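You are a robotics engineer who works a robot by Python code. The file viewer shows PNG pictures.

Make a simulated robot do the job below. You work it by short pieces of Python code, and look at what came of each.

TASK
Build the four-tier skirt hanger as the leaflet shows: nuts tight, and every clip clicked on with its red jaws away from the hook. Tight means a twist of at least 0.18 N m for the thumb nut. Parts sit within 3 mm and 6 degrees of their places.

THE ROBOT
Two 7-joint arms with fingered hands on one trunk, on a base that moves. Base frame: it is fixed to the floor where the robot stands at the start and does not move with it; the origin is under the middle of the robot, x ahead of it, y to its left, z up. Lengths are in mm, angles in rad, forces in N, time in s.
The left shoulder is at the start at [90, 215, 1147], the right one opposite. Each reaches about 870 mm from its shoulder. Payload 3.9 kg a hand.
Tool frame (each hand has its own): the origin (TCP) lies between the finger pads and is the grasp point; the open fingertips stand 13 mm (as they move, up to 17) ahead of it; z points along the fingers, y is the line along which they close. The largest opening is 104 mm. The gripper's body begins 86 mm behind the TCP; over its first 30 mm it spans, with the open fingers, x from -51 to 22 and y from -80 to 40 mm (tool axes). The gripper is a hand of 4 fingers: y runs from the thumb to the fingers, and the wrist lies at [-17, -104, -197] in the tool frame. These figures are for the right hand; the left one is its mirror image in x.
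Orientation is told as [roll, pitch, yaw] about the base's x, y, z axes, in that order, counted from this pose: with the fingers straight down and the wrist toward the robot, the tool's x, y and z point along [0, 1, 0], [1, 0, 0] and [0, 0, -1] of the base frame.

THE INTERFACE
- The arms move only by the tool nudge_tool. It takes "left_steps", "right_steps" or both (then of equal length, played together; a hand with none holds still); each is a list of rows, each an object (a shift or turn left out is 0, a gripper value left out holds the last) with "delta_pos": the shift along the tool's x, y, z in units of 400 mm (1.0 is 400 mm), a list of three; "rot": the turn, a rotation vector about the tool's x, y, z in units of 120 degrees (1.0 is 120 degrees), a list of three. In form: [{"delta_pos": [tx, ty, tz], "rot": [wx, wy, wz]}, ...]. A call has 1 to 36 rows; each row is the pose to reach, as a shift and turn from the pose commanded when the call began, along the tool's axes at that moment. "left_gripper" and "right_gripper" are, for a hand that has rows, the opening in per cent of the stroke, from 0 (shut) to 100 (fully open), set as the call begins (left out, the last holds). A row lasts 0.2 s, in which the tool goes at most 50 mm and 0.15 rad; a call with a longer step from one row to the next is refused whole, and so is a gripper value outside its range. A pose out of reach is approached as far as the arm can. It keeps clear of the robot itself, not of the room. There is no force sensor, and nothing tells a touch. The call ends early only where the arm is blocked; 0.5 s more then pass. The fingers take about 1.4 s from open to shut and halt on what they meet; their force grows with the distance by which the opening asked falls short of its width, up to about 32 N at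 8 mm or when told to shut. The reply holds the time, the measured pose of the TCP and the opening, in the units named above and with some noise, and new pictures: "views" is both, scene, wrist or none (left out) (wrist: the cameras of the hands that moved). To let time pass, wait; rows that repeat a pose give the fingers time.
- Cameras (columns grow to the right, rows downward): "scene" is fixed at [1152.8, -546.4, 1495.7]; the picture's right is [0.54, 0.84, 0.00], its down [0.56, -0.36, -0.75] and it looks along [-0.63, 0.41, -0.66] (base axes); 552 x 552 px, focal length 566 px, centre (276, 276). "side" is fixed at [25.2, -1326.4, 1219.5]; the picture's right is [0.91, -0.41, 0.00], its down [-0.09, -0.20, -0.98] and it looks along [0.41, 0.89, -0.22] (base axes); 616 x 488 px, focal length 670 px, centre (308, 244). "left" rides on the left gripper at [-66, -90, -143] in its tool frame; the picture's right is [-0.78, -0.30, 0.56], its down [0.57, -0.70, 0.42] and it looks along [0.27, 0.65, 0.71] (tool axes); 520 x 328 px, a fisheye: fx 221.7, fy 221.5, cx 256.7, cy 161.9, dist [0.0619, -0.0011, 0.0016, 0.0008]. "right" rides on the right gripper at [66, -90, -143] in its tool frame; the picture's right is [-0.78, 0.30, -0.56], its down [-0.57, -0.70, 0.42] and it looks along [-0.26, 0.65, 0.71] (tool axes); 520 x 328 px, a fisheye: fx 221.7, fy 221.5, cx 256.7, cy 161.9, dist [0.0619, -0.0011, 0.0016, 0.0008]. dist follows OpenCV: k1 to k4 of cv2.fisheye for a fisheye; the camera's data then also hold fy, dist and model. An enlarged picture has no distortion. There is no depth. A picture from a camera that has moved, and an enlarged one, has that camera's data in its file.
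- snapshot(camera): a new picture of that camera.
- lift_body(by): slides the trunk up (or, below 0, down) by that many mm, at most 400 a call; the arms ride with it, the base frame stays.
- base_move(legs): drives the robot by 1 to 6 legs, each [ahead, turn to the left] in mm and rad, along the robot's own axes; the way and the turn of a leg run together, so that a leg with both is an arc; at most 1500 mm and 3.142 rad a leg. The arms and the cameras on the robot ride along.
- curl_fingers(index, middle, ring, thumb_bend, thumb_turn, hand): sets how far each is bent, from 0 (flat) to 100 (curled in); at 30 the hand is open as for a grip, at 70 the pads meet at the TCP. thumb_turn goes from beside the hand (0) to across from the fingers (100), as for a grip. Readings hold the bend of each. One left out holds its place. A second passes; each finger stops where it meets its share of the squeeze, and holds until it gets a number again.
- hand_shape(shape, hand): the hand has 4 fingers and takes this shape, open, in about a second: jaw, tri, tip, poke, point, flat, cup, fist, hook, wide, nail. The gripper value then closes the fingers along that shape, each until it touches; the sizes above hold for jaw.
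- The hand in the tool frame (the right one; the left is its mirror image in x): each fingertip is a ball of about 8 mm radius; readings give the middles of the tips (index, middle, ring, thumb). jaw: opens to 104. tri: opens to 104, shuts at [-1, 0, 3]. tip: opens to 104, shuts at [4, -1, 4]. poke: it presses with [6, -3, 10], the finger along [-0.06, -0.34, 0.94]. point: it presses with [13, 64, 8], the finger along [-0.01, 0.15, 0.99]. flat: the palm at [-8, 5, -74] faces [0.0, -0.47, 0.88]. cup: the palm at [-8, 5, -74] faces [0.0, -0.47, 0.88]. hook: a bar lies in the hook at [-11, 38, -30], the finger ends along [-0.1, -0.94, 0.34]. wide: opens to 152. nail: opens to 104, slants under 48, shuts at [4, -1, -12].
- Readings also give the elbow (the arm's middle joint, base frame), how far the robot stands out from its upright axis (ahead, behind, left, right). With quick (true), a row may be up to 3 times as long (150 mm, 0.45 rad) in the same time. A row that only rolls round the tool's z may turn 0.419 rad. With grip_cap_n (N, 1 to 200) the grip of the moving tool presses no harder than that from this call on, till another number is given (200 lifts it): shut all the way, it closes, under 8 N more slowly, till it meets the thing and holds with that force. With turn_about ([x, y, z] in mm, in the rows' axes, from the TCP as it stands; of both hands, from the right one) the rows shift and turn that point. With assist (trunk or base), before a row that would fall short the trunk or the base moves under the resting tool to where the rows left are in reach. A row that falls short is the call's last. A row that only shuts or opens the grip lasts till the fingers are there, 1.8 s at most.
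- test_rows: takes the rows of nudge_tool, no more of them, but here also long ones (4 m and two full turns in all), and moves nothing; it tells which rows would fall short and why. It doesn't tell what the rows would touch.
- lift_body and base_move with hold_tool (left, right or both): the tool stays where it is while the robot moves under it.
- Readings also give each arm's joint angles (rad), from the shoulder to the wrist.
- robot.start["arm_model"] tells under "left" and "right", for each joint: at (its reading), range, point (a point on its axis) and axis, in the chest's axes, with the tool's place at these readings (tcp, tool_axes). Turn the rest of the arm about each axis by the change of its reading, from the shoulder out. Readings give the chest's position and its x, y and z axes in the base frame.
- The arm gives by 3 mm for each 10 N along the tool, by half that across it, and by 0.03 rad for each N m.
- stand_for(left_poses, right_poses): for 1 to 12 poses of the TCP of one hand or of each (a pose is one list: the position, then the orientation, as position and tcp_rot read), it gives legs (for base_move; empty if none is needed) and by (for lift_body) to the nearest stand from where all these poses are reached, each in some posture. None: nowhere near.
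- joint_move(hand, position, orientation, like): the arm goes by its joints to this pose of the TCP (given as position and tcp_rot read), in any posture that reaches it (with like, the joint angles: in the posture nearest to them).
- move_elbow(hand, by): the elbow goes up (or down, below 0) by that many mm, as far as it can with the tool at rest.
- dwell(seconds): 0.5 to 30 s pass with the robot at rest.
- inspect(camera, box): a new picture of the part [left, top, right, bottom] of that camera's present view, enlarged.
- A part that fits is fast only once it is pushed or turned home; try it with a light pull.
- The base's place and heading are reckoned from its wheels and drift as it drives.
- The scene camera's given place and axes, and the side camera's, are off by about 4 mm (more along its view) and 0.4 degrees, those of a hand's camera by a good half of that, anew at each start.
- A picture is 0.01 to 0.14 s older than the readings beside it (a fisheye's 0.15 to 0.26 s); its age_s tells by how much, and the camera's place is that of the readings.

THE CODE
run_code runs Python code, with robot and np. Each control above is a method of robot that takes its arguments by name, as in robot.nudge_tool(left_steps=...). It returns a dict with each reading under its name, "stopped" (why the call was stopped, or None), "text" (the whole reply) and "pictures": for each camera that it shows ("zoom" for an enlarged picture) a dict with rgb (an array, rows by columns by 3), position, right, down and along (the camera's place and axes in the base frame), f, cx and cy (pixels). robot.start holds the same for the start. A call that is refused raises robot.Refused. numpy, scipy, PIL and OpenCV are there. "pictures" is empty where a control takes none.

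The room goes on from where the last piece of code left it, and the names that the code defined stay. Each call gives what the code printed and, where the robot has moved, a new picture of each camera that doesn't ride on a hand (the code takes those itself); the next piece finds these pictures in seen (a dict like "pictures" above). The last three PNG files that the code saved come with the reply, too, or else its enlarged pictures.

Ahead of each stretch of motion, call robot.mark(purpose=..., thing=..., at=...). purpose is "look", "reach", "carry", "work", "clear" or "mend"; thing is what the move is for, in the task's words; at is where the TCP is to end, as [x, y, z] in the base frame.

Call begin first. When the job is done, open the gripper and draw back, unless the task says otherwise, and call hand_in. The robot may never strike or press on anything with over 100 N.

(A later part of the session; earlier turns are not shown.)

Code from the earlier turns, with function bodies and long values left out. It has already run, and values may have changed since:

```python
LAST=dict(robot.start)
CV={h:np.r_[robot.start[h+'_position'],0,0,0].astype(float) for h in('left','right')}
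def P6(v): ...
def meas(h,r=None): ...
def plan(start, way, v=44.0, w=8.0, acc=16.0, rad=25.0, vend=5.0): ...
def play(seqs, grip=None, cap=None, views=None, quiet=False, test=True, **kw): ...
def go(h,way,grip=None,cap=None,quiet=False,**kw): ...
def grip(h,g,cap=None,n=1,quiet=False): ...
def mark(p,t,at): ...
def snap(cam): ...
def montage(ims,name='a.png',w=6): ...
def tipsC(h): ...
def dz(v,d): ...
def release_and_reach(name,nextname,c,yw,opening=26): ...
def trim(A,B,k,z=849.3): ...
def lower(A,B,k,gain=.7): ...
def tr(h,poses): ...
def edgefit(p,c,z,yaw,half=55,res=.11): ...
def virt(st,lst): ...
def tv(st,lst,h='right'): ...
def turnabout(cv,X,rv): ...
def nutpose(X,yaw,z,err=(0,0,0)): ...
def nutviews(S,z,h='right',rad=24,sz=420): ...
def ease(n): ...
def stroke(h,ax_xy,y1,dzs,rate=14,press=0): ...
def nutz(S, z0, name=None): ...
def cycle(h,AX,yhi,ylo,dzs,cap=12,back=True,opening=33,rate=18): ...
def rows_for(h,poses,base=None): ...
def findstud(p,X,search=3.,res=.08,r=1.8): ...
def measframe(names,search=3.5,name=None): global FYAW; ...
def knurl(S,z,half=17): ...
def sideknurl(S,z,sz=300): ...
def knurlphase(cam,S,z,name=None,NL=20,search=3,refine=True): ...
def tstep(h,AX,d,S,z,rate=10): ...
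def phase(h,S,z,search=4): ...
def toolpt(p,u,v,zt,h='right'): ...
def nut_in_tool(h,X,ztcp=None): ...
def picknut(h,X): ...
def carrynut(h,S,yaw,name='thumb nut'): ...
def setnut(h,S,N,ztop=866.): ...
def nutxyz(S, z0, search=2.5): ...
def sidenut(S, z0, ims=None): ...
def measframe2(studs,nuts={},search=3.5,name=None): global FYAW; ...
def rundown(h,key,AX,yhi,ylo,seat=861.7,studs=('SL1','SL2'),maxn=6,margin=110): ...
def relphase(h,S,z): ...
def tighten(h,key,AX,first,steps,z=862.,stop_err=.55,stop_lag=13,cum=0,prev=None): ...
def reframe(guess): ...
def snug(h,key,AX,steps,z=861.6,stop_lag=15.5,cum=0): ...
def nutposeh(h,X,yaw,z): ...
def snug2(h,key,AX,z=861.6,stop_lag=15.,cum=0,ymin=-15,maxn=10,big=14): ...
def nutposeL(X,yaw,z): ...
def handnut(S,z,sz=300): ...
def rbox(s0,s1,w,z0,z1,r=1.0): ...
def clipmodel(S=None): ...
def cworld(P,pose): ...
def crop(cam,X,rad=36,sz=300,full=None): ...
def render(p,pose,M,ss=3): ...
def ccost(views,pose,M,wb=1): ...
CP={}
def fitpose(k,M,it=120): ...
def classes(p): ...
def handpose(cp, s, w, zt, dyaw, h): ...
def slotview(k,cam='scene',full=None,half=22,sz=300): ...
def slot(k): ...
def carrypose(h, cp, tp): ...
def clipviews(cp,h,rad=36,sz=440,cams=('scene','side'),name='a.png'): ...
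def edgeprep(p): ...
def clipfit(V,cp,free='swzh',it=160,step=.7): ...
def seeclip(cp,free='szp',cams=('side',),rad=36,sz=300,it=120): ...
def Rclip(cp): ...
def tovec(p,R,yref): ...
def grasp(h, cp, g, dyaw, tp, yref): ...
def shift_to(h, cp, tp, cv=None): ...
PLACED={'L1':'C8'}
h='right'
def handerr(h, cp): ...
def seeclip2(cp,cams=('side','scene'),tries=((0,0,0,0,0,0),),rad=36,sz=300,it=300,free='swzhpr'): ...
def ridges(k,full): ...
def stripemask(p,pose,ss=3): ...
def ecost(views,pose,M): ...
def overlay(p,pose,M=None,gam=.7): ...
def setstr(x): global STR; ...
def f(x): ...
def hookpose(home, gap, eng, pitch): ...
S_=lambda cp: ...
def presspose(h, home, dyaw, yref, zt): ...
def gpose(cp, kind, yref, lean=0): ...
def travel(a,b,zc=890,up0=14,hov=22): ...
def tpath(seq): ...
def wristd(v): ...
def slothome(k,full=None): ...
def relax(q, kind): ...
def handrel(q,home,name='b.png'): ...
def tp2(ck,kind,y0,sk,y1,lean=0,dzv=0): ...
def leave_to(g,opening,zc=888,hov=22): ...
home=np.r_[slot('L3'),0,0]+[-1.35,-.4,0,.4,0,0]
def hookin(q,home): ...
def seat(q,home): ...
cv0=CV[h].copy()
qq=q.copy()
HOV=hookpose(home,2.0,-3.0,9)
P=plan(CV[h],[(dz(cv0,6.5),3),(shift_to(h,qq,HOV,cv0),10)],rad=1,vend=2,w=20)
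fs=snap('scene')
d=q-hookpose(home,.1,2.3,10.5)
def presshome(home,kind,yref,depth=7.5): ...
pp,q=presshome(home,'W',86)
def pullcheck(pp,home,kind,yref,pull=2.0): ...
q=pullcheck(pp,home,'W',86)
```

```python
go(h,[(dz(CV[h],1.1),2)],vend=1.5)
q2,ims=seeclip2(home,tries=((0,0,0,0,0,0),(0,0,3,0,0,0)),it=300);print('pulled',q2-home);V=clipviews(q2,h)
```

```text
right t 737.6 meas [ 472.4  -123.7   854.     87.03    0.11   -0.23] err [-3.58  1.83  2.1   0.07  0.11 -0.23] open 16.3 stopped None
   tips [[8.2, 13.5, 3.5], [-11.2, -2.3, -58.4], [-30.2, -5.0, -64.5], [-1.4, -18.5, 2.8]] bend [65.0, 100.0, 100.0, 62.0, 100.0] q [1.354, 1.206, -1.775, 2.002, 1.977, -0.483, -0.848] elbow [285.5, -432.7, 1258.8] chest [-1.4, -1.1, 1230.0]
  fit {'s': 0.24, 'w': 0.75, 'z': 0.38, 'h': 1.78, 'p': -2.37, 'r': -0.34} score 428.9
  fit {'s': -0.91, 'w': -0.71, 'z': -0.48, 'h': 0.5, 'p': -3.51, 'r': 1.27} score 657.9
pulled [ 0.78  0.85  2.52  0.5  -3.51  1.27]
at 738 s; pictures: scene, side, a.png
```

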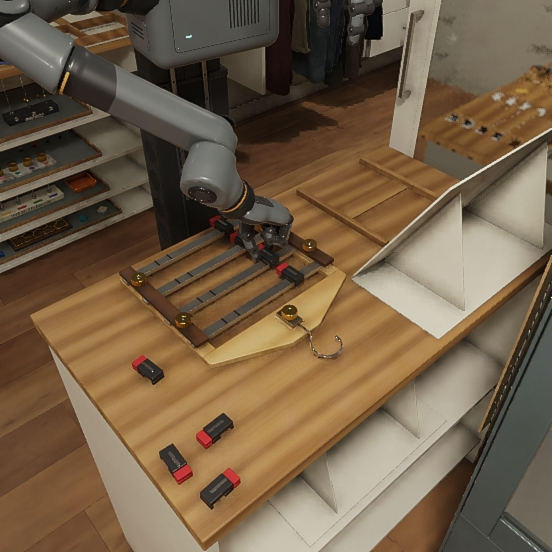

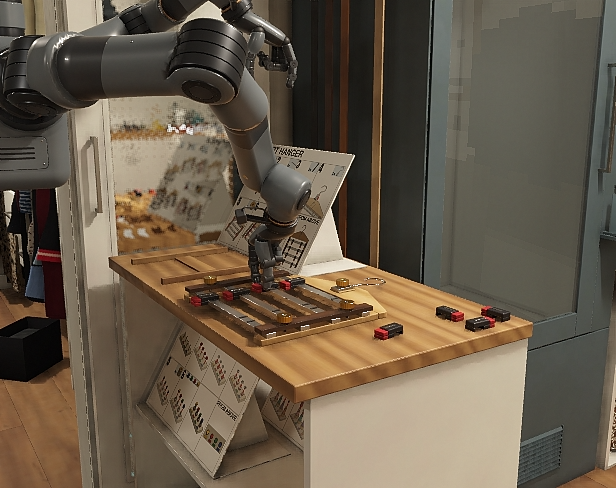

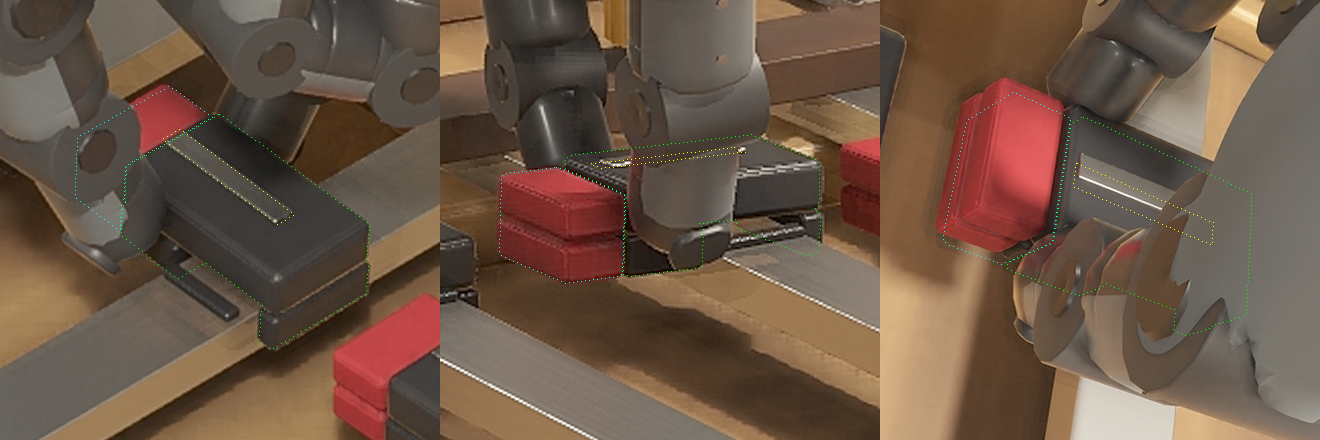

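```python
mark('mend','clip',dz(CV[h],7))
home=home+[.3,.1,0,0,0,0]
cv0=CV[h].copy();qq=q2.copy();qq[4]+=1.5;HOV=hookpose(home,2.0,-3.0,9)
P=plan(CV[h],[(dz(cv0,6.5),3),(shift_to(h,qq,HOV,cv0),10)],rad=1,vend=2,w=20);play({h:P},quiet=True)
q,ims=seeclip2(HOV,tries=((0,0,0,0,0,0),(1,0,0,3,0,0),(-1,0,0,-3,0,0)));print(q-HOV)
fs=snap('scene')
for kk in('R2','R3','R4'):
    X,sc,ln=ridges(kk,fs);print(kk,X-slot(kk)[:2],sc,ln)
assert abs((q-HOV)[:3]).max()<2.5 and abs((q-HOV)[3:]).max()<5
mark('carry','clip',dz(CV[h],-7))
q=hookin(q,home)
d=q-hookpose(home,.1,2.3,10.5)
assert abs(d[:3]).max()<1.5 and abs(d[3:]).max()<4.5
q=seat(q,home)
assert abs((q-home)[:2]).max()<1.2 and q[2]-home[2]<3.2
pp,q=presshome(home,'W',86,6)
assert q[2]-home[2]<.4
q=pullcheck(pp,home,'W',86,1.4)
```

```text
fit {'s': -0.19, 'w': -0.35, 'z': 0.41, 'h': 0.38, 'p': 1.3, 'r': -0.77} score 670.9
  fit {'s': 0.72, 'w': -0.62, 'z': 0.43, 'h': -2.56, 'p': 1.41, 'r': -0.83} score 670.7
  fit {'s': -1.23, 'w': -0.26, 'z': 0.37, 'h': 3.24, 'p': 1.31, 'r': -0.74} score 671.4
[ 0.19  0.4   0.37  0.24  1.31 -0.74]
R2 [-0.35 -0.31] 0.95 16.9
R3 [-0.75 -0.07] 0.98 16.8
R4 [-0.57  0.06] 0.94 16.6
right t 739.9 meas [ 470.6  -127.    853.2    86.63   -2.75  -10.71] err [-1.92  0.11  0.61  0.11  0.3   0.08] open 15.7 stopped None
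   tips [[8.2, 13.5, 3.5], [-11.2, -2.3, -58.4], [-30.2, -5.0, -64.5], [0.1, -18.6, 3.3]] bend [65.0, 100.0, 100.0, 63.0, 100.0] q [1.424, 1.276, -1.979, 2.149, 1.569, -0.194, -0.606] elbow [271.0, -443.2, 1274.2] chest [-1.0, -1.0, 1229.5]
  fit {'s': 0.02, 'w': 0.28, 'z': -1.02, 'h': 0.2, 'p': -0.58, 'r': 0.19} score 677.1
  fit {'s': 0.02, 'w': 0.27, 'z': 0.01, 'h': -2.84, 'p': 1.53, 'r': -0.02} score 677.5
  fit {'s': -0.04, 'w': 0.29, 'z': -0.99, 'h': 2.89, 'p': -0.44, 'r': -0.11} score 677.8
off aim [ 0.08 -0.29 -0.99 -0.11 -0.44 -0.11]
right t 741.1 meas [ 471.1  -125.7   850.8    86.34   -1.09   -3.61] err [-3.19  0.81  0.1   0.    0.13 -0.16] open 15.8 stopped None
   tips [[8.2, 13.5, 3.5], [-11.2, -2.3, -58.4], [-30.2, -5.0, -64.5], [-1.4, -18.0, 2.7]] bend [65.0, 100.0, 100.0, 63.0, 100.0] q [1.379, 1.223, -1.847, 2.046, 1.909, -0.375, -0.826] elbow [282.5, -434.8, 1266.6] chest [1.1, 0.6, 1231.4]
  fit {'s': -0.46, 'w': -0.24, 'z': 0.22, 'h': 1.15, 'p': -0.12, 'r': 1.2} score 656.4
  fit {'s': -0.31, 'w': -0.59, 'z': -1.77, 'h': 0.85, 'p': -5.17, 'r': 1.17} score 654.6
seated [0.42 0.32 1.82 1.15 2.38 1.2 ]
  fit {'s': -0.98, 'w': -0.09, 'z': 0.07, 'h': -1.1, 'p': -0.07, 'r': 2.2} score 666.0
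  fit {'s': -1.28, 'w': -0.18, 'z': -0.65, 'h': -1.75, 'p': -3.49, 'r': 1.55} score 670.0
loose [ 1.23  0.4   1.35 -1.75  3.51  1.55]
right t 746.4 meas [ 489.8  -120.1   860.9    86.69    0.34   -0.29] err [-2.47  0.91  5.6   0.06  0.34 -0.29] open 0.0 stopped None
   tips [[6.8, 2.0, 4.0], [-11.0, -3.0, -57.5], [-29.8, -4.5, -63.7], [-0.3, -6.0, 2.0]] bend [71.0, 100.0, 100.0, 70.0, 100.0] q [1.361, 1.169, -1.749, 1.941, 2.019, -0.518, -0.867] elbow [293.7, -422.6, 1258.5] chest [-1.8, 1.7, 1231.3]
  fit {'s': -0.32, 'w': -0.18, 'z': -0.13, 'h': 0.5, 'p': -0.12, 'r': 1.01} score 705.8
pressed [ 0.29  0.24 -0.13  0.5  -0.12  1.01]
  fit {'s': -0.3, 'w': -0.05, 'z': -0.06, 'h': 0.36, 'p': -0.12, 'r': 1.33} score 742.6
unloaded [ 0.29  0.1  -0.06  0.36 -0.12  1.33]
right t 750.0 meas [ 472.7  -125.2   848.4    87.09    0.17   -0.06] err [-3.63  0.08 -0.4   0.1   0.17 -0.06] open 15.3 stopped None
   tips [[7.9, 12.4, 4.2], [-11.3, -2.4, -51.5], [-30.1, -5.6, -59.6], [-0.7, -18.9, 3.1]] bend [65.0, 96.0, 99.0, 63.0, 100.0] q [1.37, 1.194, -1.799, 1.99, 2.002, -0.475, -0.869] elbow [287.9, -428.2, 1256.6] chest [-0.3, 0.1, 1227.0]
  fit {'s': -0.47, 'w': -0.22, 'z': -0.16, 'h': 0.01, 'p': -0.22, 'r': 1.17} score 630.6
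  fit {'s': -0.53, 'w': -0.21, 'z': -1.17, 'h': -0.1, 'p': -0.18, 'r': 1.27} score 629.4
gripped [ 0.43  0.3  -0.16  0.01 -0.22  1.17]
right t 750.5 meas [ 472.7  -125.5   848.8    87.09    0.17   -0.06] err [-3.63 -0.22 -1.4   0.1   0.17 -0.06] open 14.6 stopped None
   tips [[8.1, 13.8, 4.6], [-10.7, -3.2, -55.6], [-29.1, -5.6, -63.3], [-0.7, -18.9, 3.1]] bend [65.0, 100.0, 100.0, 63.0, 100.0] q [1.372, 1.196, -1.798, 1.991, 2.002, -0.475, -0.869] elbow [287.5, -431.7, 1262.2] chest [0.8, -0.3, 1227.8]
  fit {'s': -0.43, 'w': -0.23, 'z': -0.14, 'h': 0.08, 'p': -0.18, 'r': 1.22} score 625.2
  fit {'s': -0.56, 'w': -0.42, 'z': -1.63, 'h': -0.14, 'p': -0.19, 'r': 0.57} score 626.1
pulled [ 0.48  0.51 -0.23 -0.14 -0.19  0.57]
at 751 s; pictures: scene, side, b.png, a.png
```

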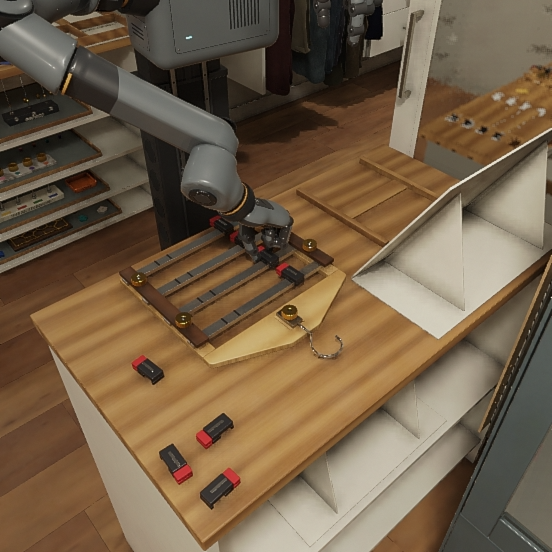

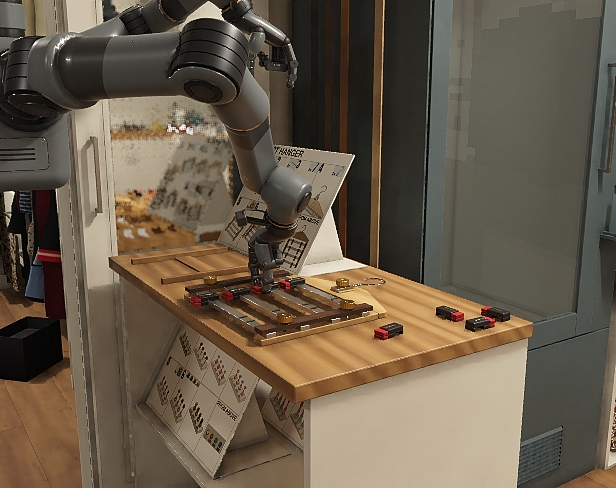

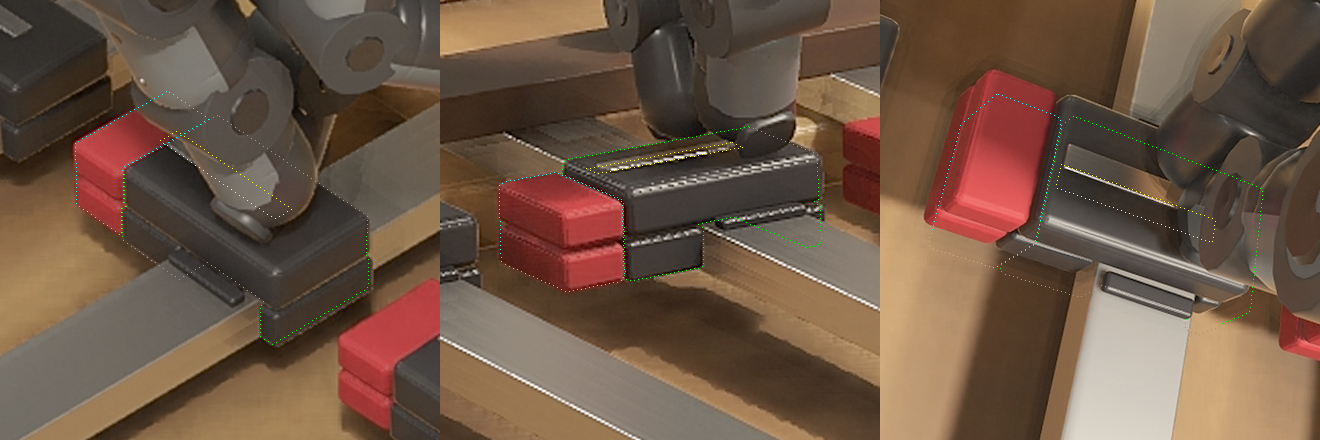

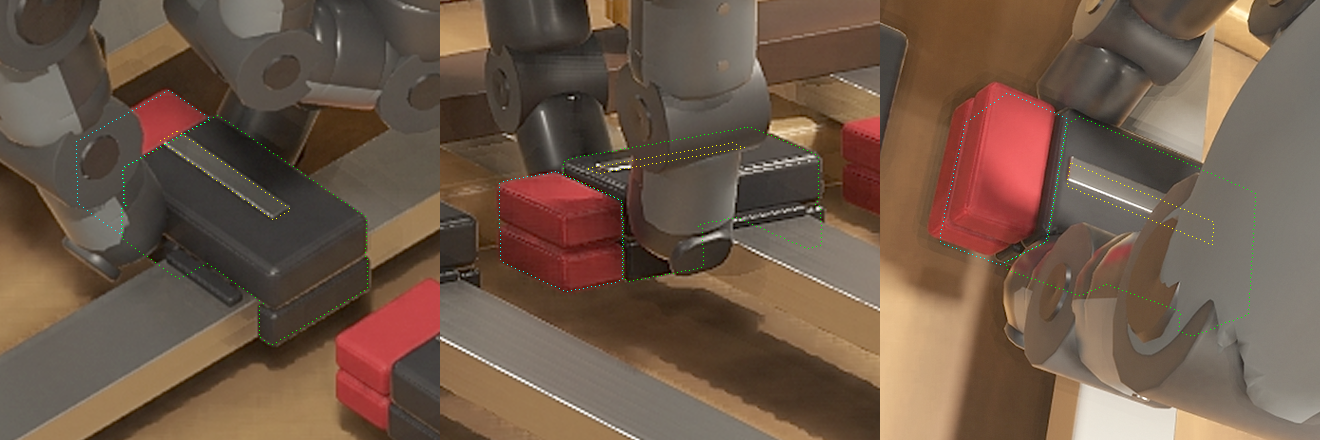

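```python
PLACED['L3']='C4';homeL3=home.copy()
def leave_to(g,opening,zc=888,hov=22,first=None):
    c0=CV[h].copy();mark('reach','clip',g)
    play({h:[c0,c0]+list(plan(c0,travel(c0,g,zc,hov=hov),rad=24))},grip=opening,cap=12)
fs,fd=snap('scene'),snap('side')
for kk in('C2','C5','C6','C7'):
    q2,_=seeclip2(CP[kk],cams=('scene',),free='swh',it=120);print(kk,q2[:4]-CP[kk])
k='C2';g=gpose(CP[k],'L',0)+[.8,0,0,0,0,0];leave_to(g,55)
e,im=handerr(h,CP[k]);print('true-CV',e)
q2,ims=seeclip2(homeL3,it=300);print('L3',q2-homeL3);montage(ims+[im],'b.png')
home=slothome('R1')
V=clipviews(CP[k],h,rad=45)
```

```text
fit {'s': 0.12, 'w': 0.23, 'h': -0.09} score 456.4
C2 [-0.05 -0.25  0.   -0.09]
  fit {'s': 0.27, 'w': 0.44, 'h': -0.62} score 542.6
C5 [ 0.48 -0.17  0.   -0.62]
  fit {'s': 0.58, 'w': -0.51, 'h': 0.57} score 532.2
C6 [ 0.62 -0.47  0.    0.57]
  fit {'s': 0.17, 'w': -0.17, 'h': 0.13} score 520.4
C7 [0.13 0.21 0.   0.13]
right t 756.2 meas [ 592.8  -411.7   856.7     7.45    0.23   -0.06] err [-2.46  1.21  0.6  -0.1   0.23 -0.06] open 58.4 stopped None
   tips [[9.9, 35.4, 4.6], [-11.9, -4.6, -46.1], [-30.6, -6.2, -54.0], [0.1, -38.4, 2.8]] bend [48.0, 93.0, 95.0, 47.0, 100.0] q [1.157, 1.485, -1.843, 1.7, 0.864, -0.243, 0.974] elbow [209.5, -482.2, 1257.3] chest [-0.2, -0.4, 1229.9]
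  fit {'s': 0.12, 'w': 0.26, 'h': 0.17} score 381.6
true-CV [-2.11  0.96]
  fit {'s': -0.36, 'w': -0.07, 'z': 0.04, 'h': 0.4, 'p': 0.12, 'r': 1.27} score 810.3
L3 [0.35 0.13 0.04 0.4  0.12 1.27]
R1 ridges [-0.83 -0.19] 1.01 17.0
at 756 s; pictures: scene, side, b.png, a.png
```

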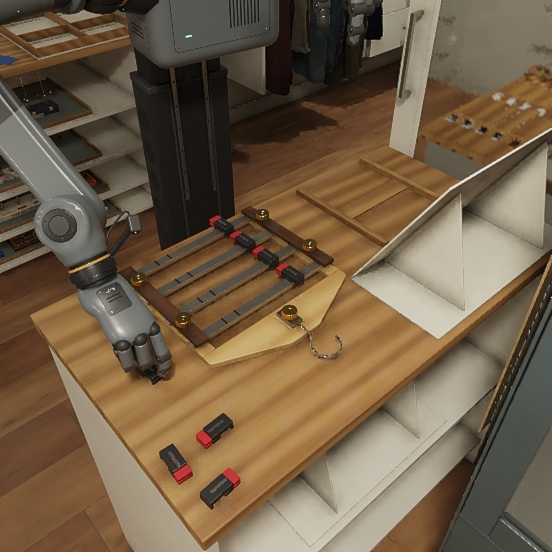

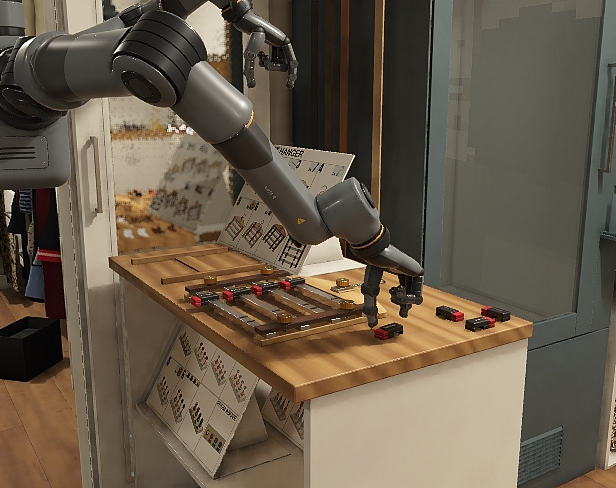

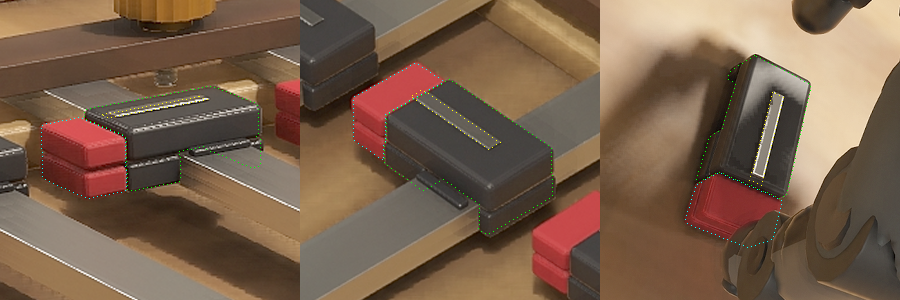

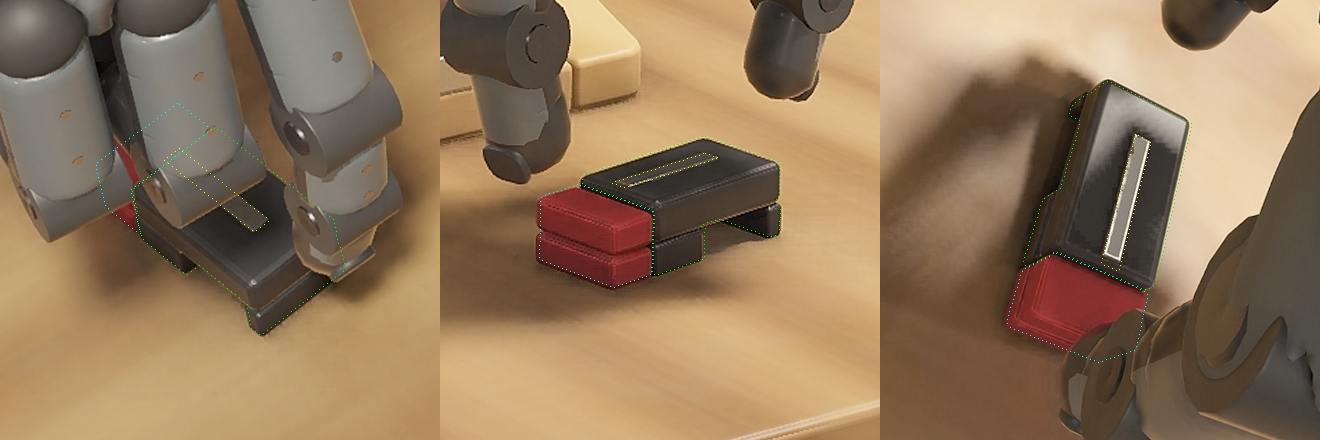

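```python
def lenpick(k,g,home,yref):
    go(h,[(dz(g,9),8),(g,5)],rad=2,vend=3,quiet=True);grip(h,0,cap=18)
    cp=np.r_[CP[k],0,0];q,ims=seeclip2(cp,tries=((0,0,0,0,0,0),(0,0,.4,3,0,0)));print('in grip',q-cp,(tipsC(h)[::3]-q[:3])@Rclip(q))
    clipviews(q,h,rad=36,name='b.png')
    assert 38<LAST['right_opening']<48
    t=shift_to(h,relax(q,'L'),home);t[3]+=360*round((yref-t[3])/360);mark('carry','clip',t)
    go(h,travel(CV[h],t,888,hov=11),rad=24)
    return hovermeas(home)
def hovermeas(home,z=11):
    q,ims=seeclip2(dz(home,z),tries=((0,0,0,0,0,0),(.5,2,-.6,0,0,0),(-.5,-2,.6,0,0,0),(-1.5,0,0,2,0,0),(1.5,0,0,-2,0,0)));print('hover',q-home)
    clipviews(q,h,rad=36,sz=480);print(handrel(q,home,'c.png'));return q
g=g+[-.8,-1.5,0,0,0,0]
q=lenpick(k,g,home,0)
```

```text
right t 758.7 meas [ 590.2  -414.3   835.4     7.45    0.23   -0.06] err [-4.26  0.11  1.3  -0.1   0.23 -0.06] open 42.5 stopped None
   tips [[8.8, 28.3, 3.8], [-10.1, -3.5, -51.3], [-30.2, -6.9, -59.1], [-2.2, -32.5, 3.0]] bend [55.0, 96.0, 98.0, 53.0, 100.0] q [1.073, 1.45, -1.794, 1.651, 0.787, -0.218, 1.025] elbow [212.3, -482.7, 1242.6] chest [0.0, -0.3, 1229.9]
  fit {'s': 0.55, 'w': -0.47, 'z': -0.55, 'h': 1.21, 'p': 0.98, 'r': 2.01} score 594.5
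  fit {'s': 1.78, 'w': 0.46, 'z': -0.41, 'h': -1.01, 'p': 0.43, 'r': 0.38} score 600.5
in grip [-1.53 -1.01 -0.01  1.99  0.43  0.38] [[-20.5    1.79  10.04]
 [ 41.28   1.87  11.31]]
relax -2.2
right t 761.8 meas [ 371.3  -291.9   857.      1.43    0.52    0.06] err [-4.17  1.63 -0.84  0.18  0.03 -0.26] open 41.8 stopped None
   tips [[8.6, 27.1, 3.9], [-11.1, -2.2, -57.7], [-30.3, -3.8, -65.1], [0.1, -31.9, 3.0]] bend [55.0, 100.0, 100.0, 54.0, 100.0] q [0.698, 1.843, -1.742, 2.433, -0.22, -0.646, 1.881] elbow [103.4, -506.2, 1286.9] chest [0.0, -0.3, 1229.9]
  fit {'s': 1.12, 'w': -0.42, 'z': -2.01, 'h': 1.19, 'p': 0.36, 'r': 0.74} score 668.2
  fit {'s': 1.76, 'w': 1.38, 'z': -1.53, 'h': 0.83, 'p': 0.42, 'r': 0.88} score 667.8
  fit {'s': 1.28, 'w': -0.0, 'z': -1.82, 'h': 0.12, 'p': 0.59, 'r': 0.84} score 589.4
  fit {'s': -0.42, 'w': -0.25, 'z': -2.12, 'h': -0.74, 'p': 0.21, 'r': 0.78} score 667.3
  fit {'s': 2.62, 'w': -0.67, 'z': -2.06, 'h': 3.23, 'p': 0.36, 'r': 0.71} score 668.6
hover [-1.18  0.33  8.94  1.23  0.36  0.71]
  fit {'s': 0.22, 'w': -0.56, 'h': 1.29} score 475.2
[ 0.68 -0.49  0.    1.29  0.    0.  ]
at 762 s; pictures: scene, side, b.png, a.png, c.png
```

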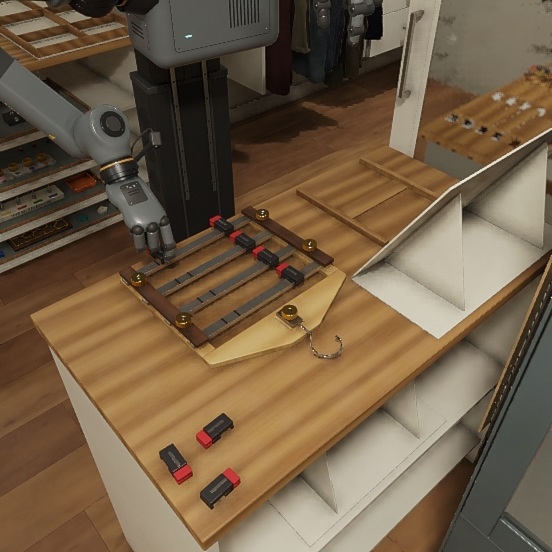

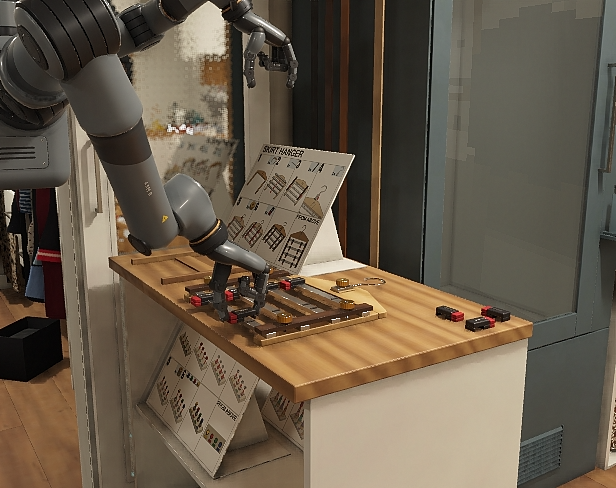

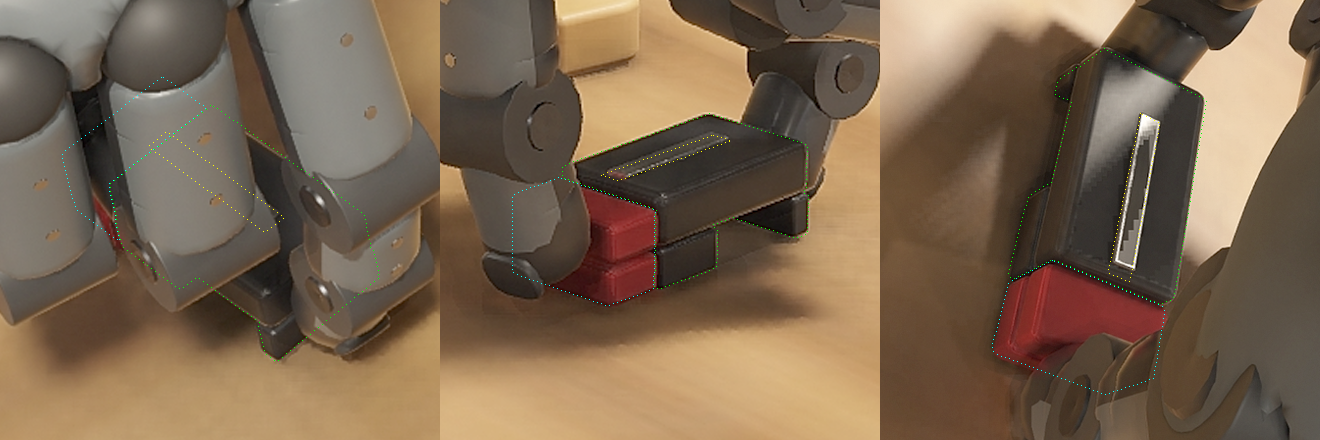

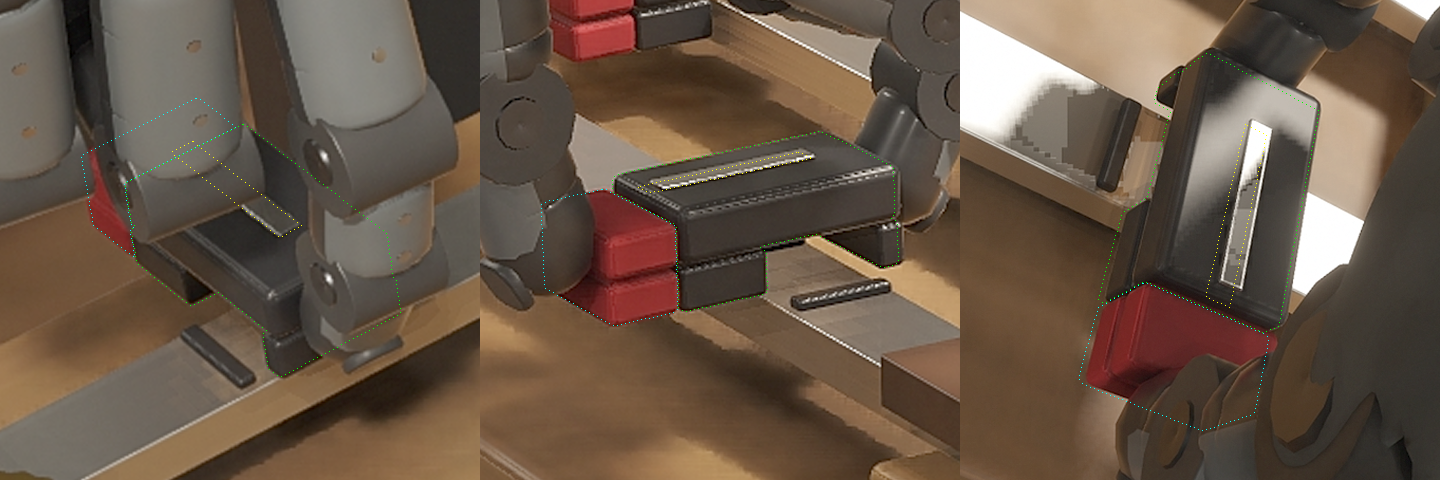

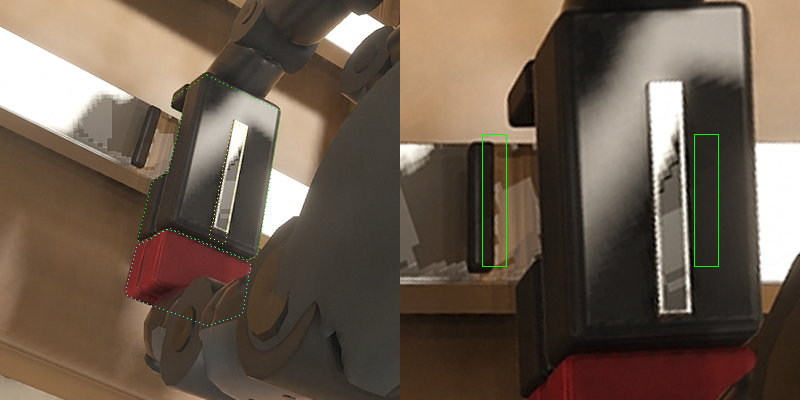

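```python
def lendown(q,home):
    tH=shift_to(h,q,home);mark('work','clip',tH)
    go(h,[(dz(tH,8.3),3),(dz(tH,2.6),3)],rad=.6,vend=2)
    q,ims=seeclip2(dz(home,2.7),tries=((0,0,0,0,0,0),(.3,1,0,0,0,0),(-.3,-1,0,0,0,0)));print('on bar',q-home)
    print(handrel(q,home));clipviews(q,h,rad=36,sz=480);return q
q=lendown(q+[0,-.3,0,0,0,0],home)
```

```text
right t 763.3 meas [ 373.5  -293.    850.9     0.29    0.97    0.92] err [-3.11  0.58 -0.58  0.25  0.02 -0.05] open 37.8 stopped None
   tips [[8.7, 26.0, 4.0], [-11.1, -2.2, -57.7], [-30.3, -3.8, -65.1], [0.0, -29.4, 2.5]] bend [57.0, 100.0, 100.0, 56.0, 100.0] q [0.696, 1.824, -1.738, 2.414, -0.204, -0.644, 1.899] elbow [104.7, -508.0, 1286.5] chest [-0.2, -0.3, 1229.9]
  fit {'s': -0.77, 'w': 0.61, 'z': 1.28, 'h': 0.13, 'p': -0.66, 'r': -0.27} score 641.4
  fit {'s': -0.31, 'w': 1.49, 'z': 1.19, 'h': 0.21, 'p': -0.78, 'r': -0.32} score 641.9
  fit {'s': -1.27, 'w': -0.36, 'z': 1.27, 'h': -0.04, 'p': -0.55, 'r': -0.34} score 641.1
on bar [ 0.84 -0.42  3.89  0.21 -0.78 -0.32]
  fit {'s': -0.49, 'w': 0.02, 'h': -0.2} score 399.5
[ 0.49  0.06  0.   -0.2   0.    0.  ]
at 763 s; pictures: scene, side, b.png, a.png
```

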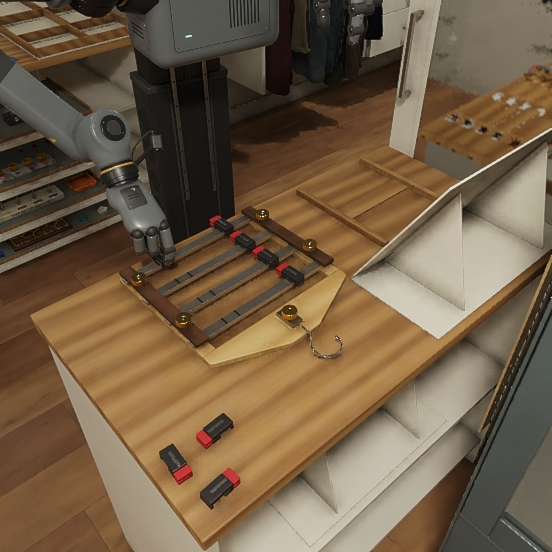

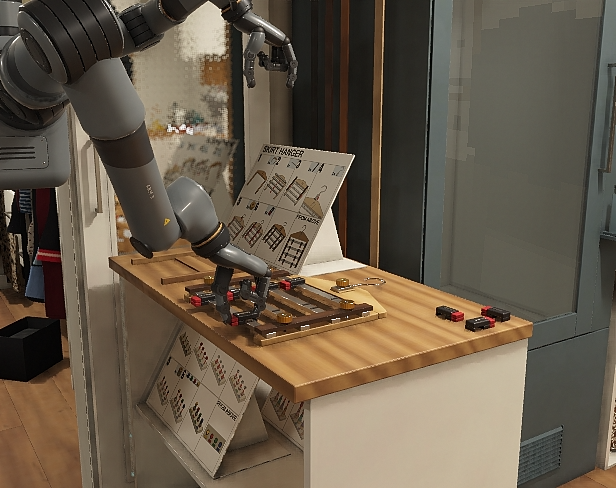

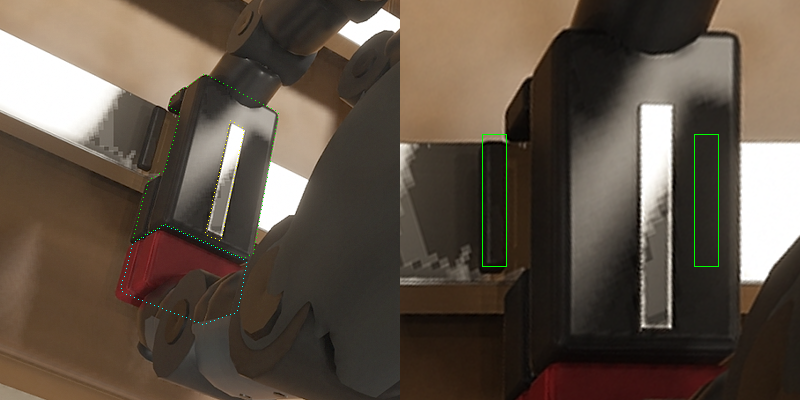

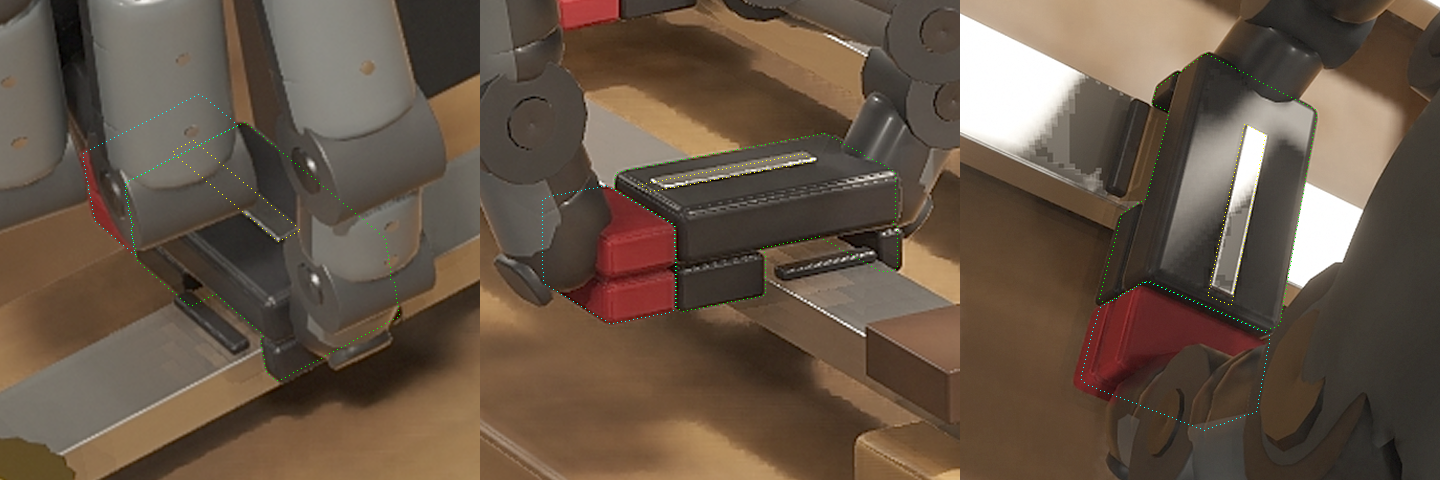

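```python
def lenpress(q,home,depth=4.8,pull=1.4):
    d=(home-q)[:3];tH=CV[h]+np.r_[d[:2]*.65,d[2],0,0,0]
    go(h,[(dz(tH,2),2),(dz(tH,-depth),3)],rad=.5,vend=2);zp=meas(h)[2]
    q,ims=seeclip2(home,tries=((0,0,0,0,0,0),(0,0,1.2,0,0,0)));print('pressed',q-home)
    clipviews(q,h,rad=36,sz=440,name='b.png')
    if q[2]-home[2]<.45:
        go(h,[(dz(tH,pull),4)],vend=2)
        q,ims=seeclip2(home,tries=((0,0,0,0,0,0),(0,0,1.8,0,0,0)));print('pulled',q-home)
        clipviews(q,h,rad=36,sz=440)
    return tH,q
tH,q=lenpress(q,home)
```

```text
right t 764.3 meas [ 373.4  -291.4   845.3     0.34    0.63    0.86] err [-2.67  1.91  2.52  0.31 -0.32 -0.1 ] open 36.7 stopped None
   tips [[8.7, 26.0, 4.0], [-11.1, -2.2, -57.7], [-30.3, -3.8, -65.1], [0.0, -29.4, 2.5]] bend [57.0, 100.0, 100.0, 58.0, 100.0] q [0.787, 1.803, -1.848, 2.391, -0.246, -0.644, 1.937] elbow [110.6, -509.3, 1282.4] chest [-1.8, 0.0, 1229.9]
  fit {'s': -0.56, 'w': 0.05, 'z': -0.1, 'h': 0.69, 'p': 0.43, 'r': 1.42} score 613.8
  fit {'s': -0.55, 'w': -0.03, 'z': -1.37, 'h': 0.69, 'p': 0.25, 'r': 1.11} score 615.9
pressed [ 0.54  0.12 -0.17  0.69  0.25  1.11]
right t 765.0 meas [ 373.4  -292.3   846.8     0.11    0.86    0.92] err [-2.67  1.01 -2.18  0.08 -0.09 -0.05] open 36.3 stopped None
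   tips [[8.7, 26.0, 4.0], [-11.1, -2.2, -57.7], [-30.3, -3.8, -65.1], [0.0, -29.4, 2.5]] bend [57.0, 100.0, 100.0, 58.0, 100.0] q [0.789, 1.812, -1.847, 2.402, -0.237, -0.646, 1.93] elbow [110.7, -505.5, 1282.7] chest [0.2, -0.6, 1230.4]
  fit {'s': -0.49, 'w': 0.22, 'z': -0.1, 'h': 0.54, 'p': 0.21, 'r': 1.45} score 617.8
  fit {'s': -0.67, 'w': 0.21, 'z': -1.77, 'h': 0.43, 'p': 0.67, 'r': 1.24} score 615.5
pulled [ 0.52 -0.14 -0.1   0.54  0.21  1.45]
at 765 s; pictures: scene, side, b.png, a.png
```

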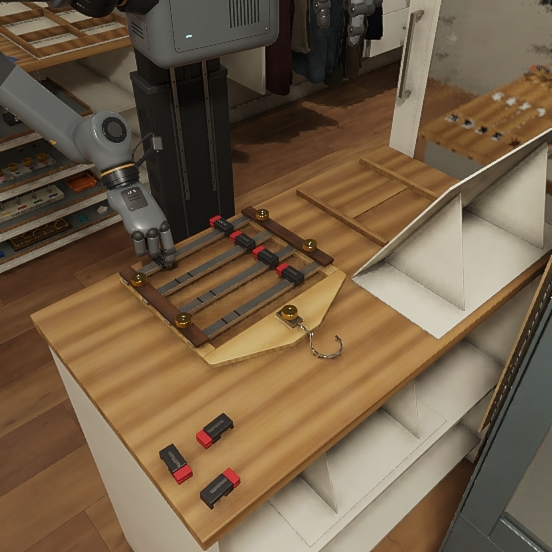

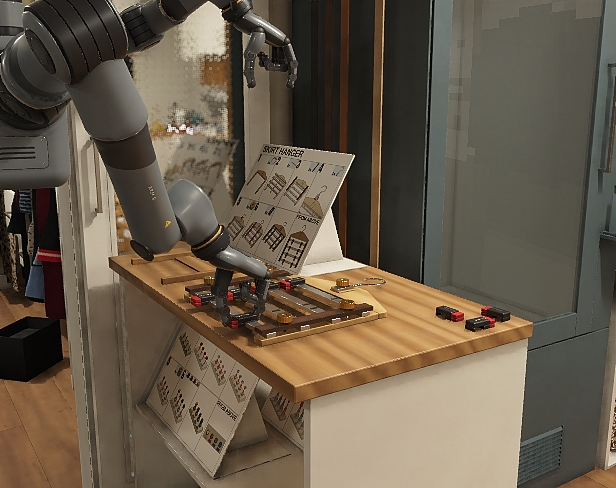

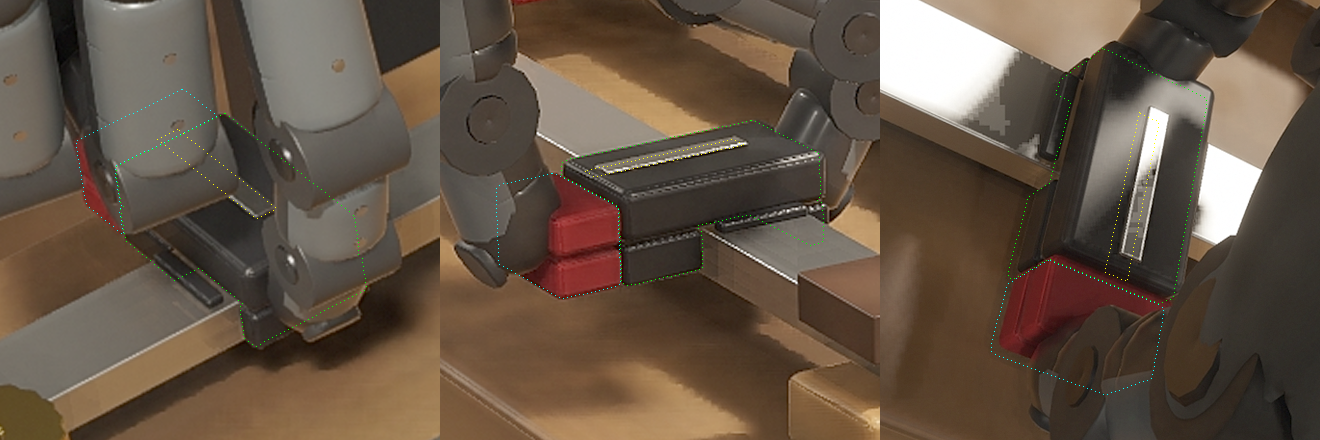

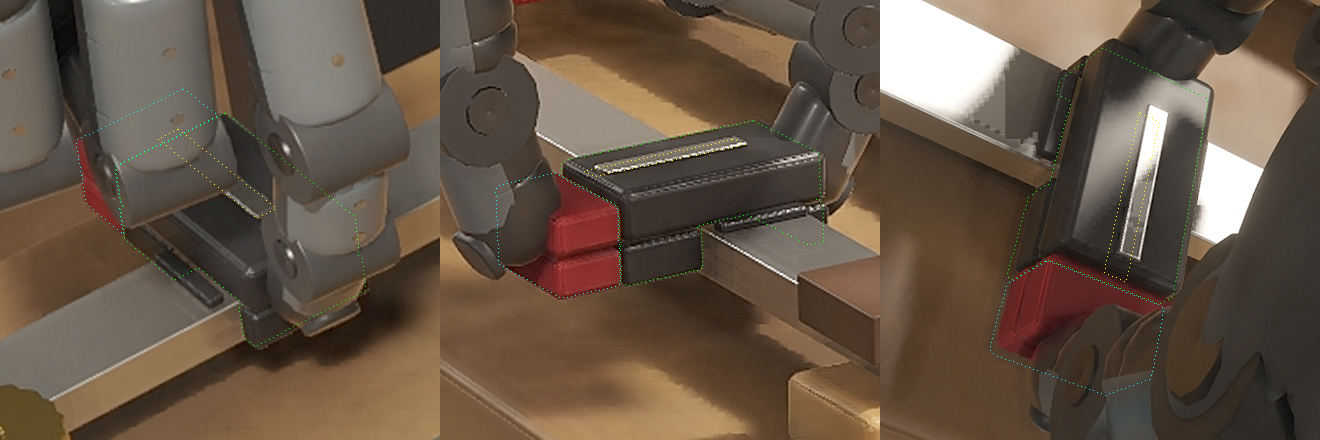

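```python
PLACED['R1']='C2';homeR1=home.copy()
def tpath(seq,dzv=0):
    P=[];cur=CV['right'];marks=[]
    for b in seq:
        A=cur.copy();A[2]=890+dzv;B=b.copy();B[2]=890+dzv;n=int(abs(B[3]-A[3])//45+1)
        P+=[A]+[A+(B-A)*(i+1)/n for i in range(n)]+[b];cur=b;marks.append(len(P))
    t=tr('right',[P6(x) for x in P]);return marks,t.split('\n')[0][:330]
def tp2(ck,kind,y0,sk,y1,lean=0,dzv=0):
    g=gpose(CP[ck],kind,y0,lean);t=gpose(slot(sk),kind,y1,lean);n,txt=tpath([dz(g,dzv),dz(t,dzv)],dzv)
    print(ck,kind,round(g[3]),'->',sk,round(t[3]),'lean',lean,'dz',dzv,wristd(dz(g,dzv))[1],n,txt.replace('right hand would fall short','SHORT').replace('(1 is at the shoulder)','').split('; with assist')[0].split('; another')[0])
tp2('C5','V',0,'R2',-90);tp2('C5','V',0,'R3',-90)
for dzv in(0,100,170):
    tp2('C6','T',0,'R4',180,0,dzv);tp2('C6','T',0,'R4',-180,0,dzv)
    for lean in(-18,-26):tp2('C7','L',-86,'R4',0,lean,dzv)
    for lean in(0,12,22):tp2('C7','W',0,'R3',86,lean,dzv)
    for lean in(0,-12,-22):tp2('C6','W',-99,'R3',86,lean,dzv)
```

```text
C5 V -1 -> R2 -94 lean 0 dz 0 620 [3, 8] every row is in reach
C5 V -1 -> R3 -94 lean 0 dz 0 620 [3, 8] every row is in reach
C6 T -4 -> R4 181 lean 0 dz 0 652 [3, 10] SHORT: row 7, 8 (row 7: the arm is stretched; short by 25.0 mm and 0.332 rad
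C6 T -4 -> R4 -179 lean 0 dz 0 652 [3, 9] SHORT: row 8, 9 (row 8: joint 3, 7 at its end ; short by 36.0 mm and 0.401 rad
C7 L -85 -> R4 1 lean -18 dz 0 689 [4, 8] SHORT: row 3, 4, 5 (row 3: the arm is stretched; short by 20.0 mm and 0.07 rad
C7 L -85 -> R4 2 lean -26 dz 0 671 [4, 8] SHORT: row 4, 5 (row 4: the arm is stretched; short by 58.0 mm and 0.0 rad
C7 W -1 -> R3 86 lean 0 dz 0 694 [3, 7] SHORT: row 2, 3, 4, 5 (row 2: the arm is stretched; short by 30.0 mm and 0.0 rad
C7 W 0 -> R3 87 lean 12 dz 0 677 [3, 7] SHORT: row 2, 3, 4 (row 2: the arm is stretched; short by 10.0 mm and 0.0 rad
C7 W 0 -> R3 87 lean 22 dz 0 667 [3, 7] SHORT: row 3, 4 (row 3: the arm is stretched; short by 43.0 mm and 0.0 rad
C6 W -99 -> R3 86 lean 0 dz 0 715 [5, 12] SHORT: row 4, 5, 6, 7 (row 4: the arm is stretched; short by 37.0 mm and 0.157 rad
C6 W -99 -> R3 87 lean -12 dz 0 678 [5, 12] SHORT: row 4, 5, 6 (row 4: the arm is stretched; short by 9.0 mm and 0.035 rad
C6 W -98 -> R3 87 lean -22 dz 0 651 [5, 12] every row is in reach
C6 T -4 -> R4 181 lean 0 dz 100 624 [3, 10] SHORT: row 1, 2, 3, 4, 5, 6, 7, 8, 9, 10 (row 1: joint 2, 4 at its end ; short by 35.0 mm and 0.0 rad
C6 T -4 -> R4 -179 lean 0 dz 100 624 [3, 9] SHORT: row 1, 2, 3, 4, 5, 6, 7, 8, 9 (row 1: joint 2, 4 at its end ; short by 35.0 mm and 0.0 rad
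C7 L -85 -> R4 1 lean -18 dz 100 662 [4, 8] SHORT: row 1, 2, 3, 4, 5, 6, 7 (row 1: joint 2, 4 at its end ; short by 35.0 mm and 0.0 rad
C7 L -85 -> R4 2 lean -26 dz 100 641 [4, 8] SHORT: row 1, 2, 3, 4, 5, 6 (row 1: joint 2, 4 at its end ; short by 35.0 mm and 0.0 rad
C7 W -1 -> R3 86 lean 0 dz 100 669 [3, 7] SHORT: row 1, 2, 3, 4, 5, 6, 7 (row 1: joint 2, 4 at its end ; short by 35.0 mm and 0.0 rad
C7 W 0 -> R3 87 lean 12 dz 100 650 [3, 7] SHORT: row 1, 2, 3, 4, 5 (row 1: joint 2, 4 at its end ; short by 35.0 mm and 0.0 rad
C7 W 0 -> R3 87 lean 22 dz 100 638 [3, 7] SHORT: row 1, 2, 3, 4, 5 (row 1: joint 2, 4 at its end ; short by 35.0 mm and 0.0 rad
C6 W -99 -> R3 86 lean 0 dz 100 690 [5, 12] SHORT: row 1, 2, 3, 4, 5, 6, 7, 8, 12 (row 1: joint 2, 4 at its end ; short by 35.0 mm and 0.0 rad
C6 W -99 -> R3 87 lean -12 dz 100 651 [5, 12] SHORT: row 1, 2, 3, 4, 5, 6, 7, 8, 11, 12 (row 1: joint 2, 4 at its end ; short by 35.0 mm and 0.0 rad
C6 W -98 -> R3 87 lean -22 dz 100 622 [5, 12] SHORT: row 1, 2, 4, 5, 6, 7, 8, 9, 10, 11, 12 (row 1: joint 2, 4 at its end ; short by 35.0 mm and 0.0 rad
C6 T -4 -> R4 181 lean 0 dz 170 614 [3, 10] SHORT: row 1, 2, 3, 4, 5, 6, 7, 8, 9, 10 (row 1: joint 2, 4 at its end ; short by 106.0 mm and 0.0 rad
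C6 T -4 -> R4 -179 lean 0 dz 170 614 [3, 9] SHORT: row 1, 2, 3, 4, 5, 6, 7, 8, 9 (row 1: joint 2, 4 at its end ; short by 106.0 mm and 0.0 rad
C7 L -85 -> R4 1 lean -18 dz 170 651 [4, 8] SHORT: row 1, 2, 3, 4, 5, 6 (row 1: joint 2, 4 at its end ; short by 106.0 mm and 0.0 rad
C7 L -85 -> R4 2 lean -26 dz 170 629 [4, 8] SHORT: row 1, 2, 3, 4, 5, 6 (row 1: joint 2, 4 at its end ; short by 106.0 mm and 0.0 rad
C7 W -1 -> R3 86 lean 0 dz 170 660 [3, 7] SHORT: row 1, 2, 3, 4, 5 (row 1: joint 2, 4 at its end ; short by 106.0 mm and 0.0 rad
C7 W 0 -> R3 87 lean 12 dz 170 640 [3, 7] SHORT: row 1, 2, 3, 4, 5 (row 1: joint 2, 4 at its end ; short by 106.0 mm and 0.0 rad
C7 W 0 -> R3 87 lean 22 dz 170 626 [3, 7] SHORT: row 1, 2, 3, 4, 5 (row 1: joint 2, 4 at its end ; short by 106.0 mm and 0.0 rad
C6 W -99 -> R3 86 lean 0 dz 170 681 [5, 12] SHORT: row 1, 2, 3, 4, 5, 6, 7, 8 (row 1: joint 2, 4 at its end ; short by 106.0 mm and 0.0 rad
C6 W -99 -> R3 87 lean -12 dz 170 641 [5, 12] SHORT: row 1, 2, 4, 5, 6, 7, 8 (row 1: joint 2, 4 at its end ; short by 106.0 mm and 0.0 rad
C6 W -98 -> R3 87 lean -22 dz 170 610 [5, 12] SHORT: row 1, 2, 4, 5, 6, 7, 11, 12 (row 1: joint 2, 4 at its end ; short by 106.0 mm and 0.0 rad
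at 765 s; pictures: scene, side
```

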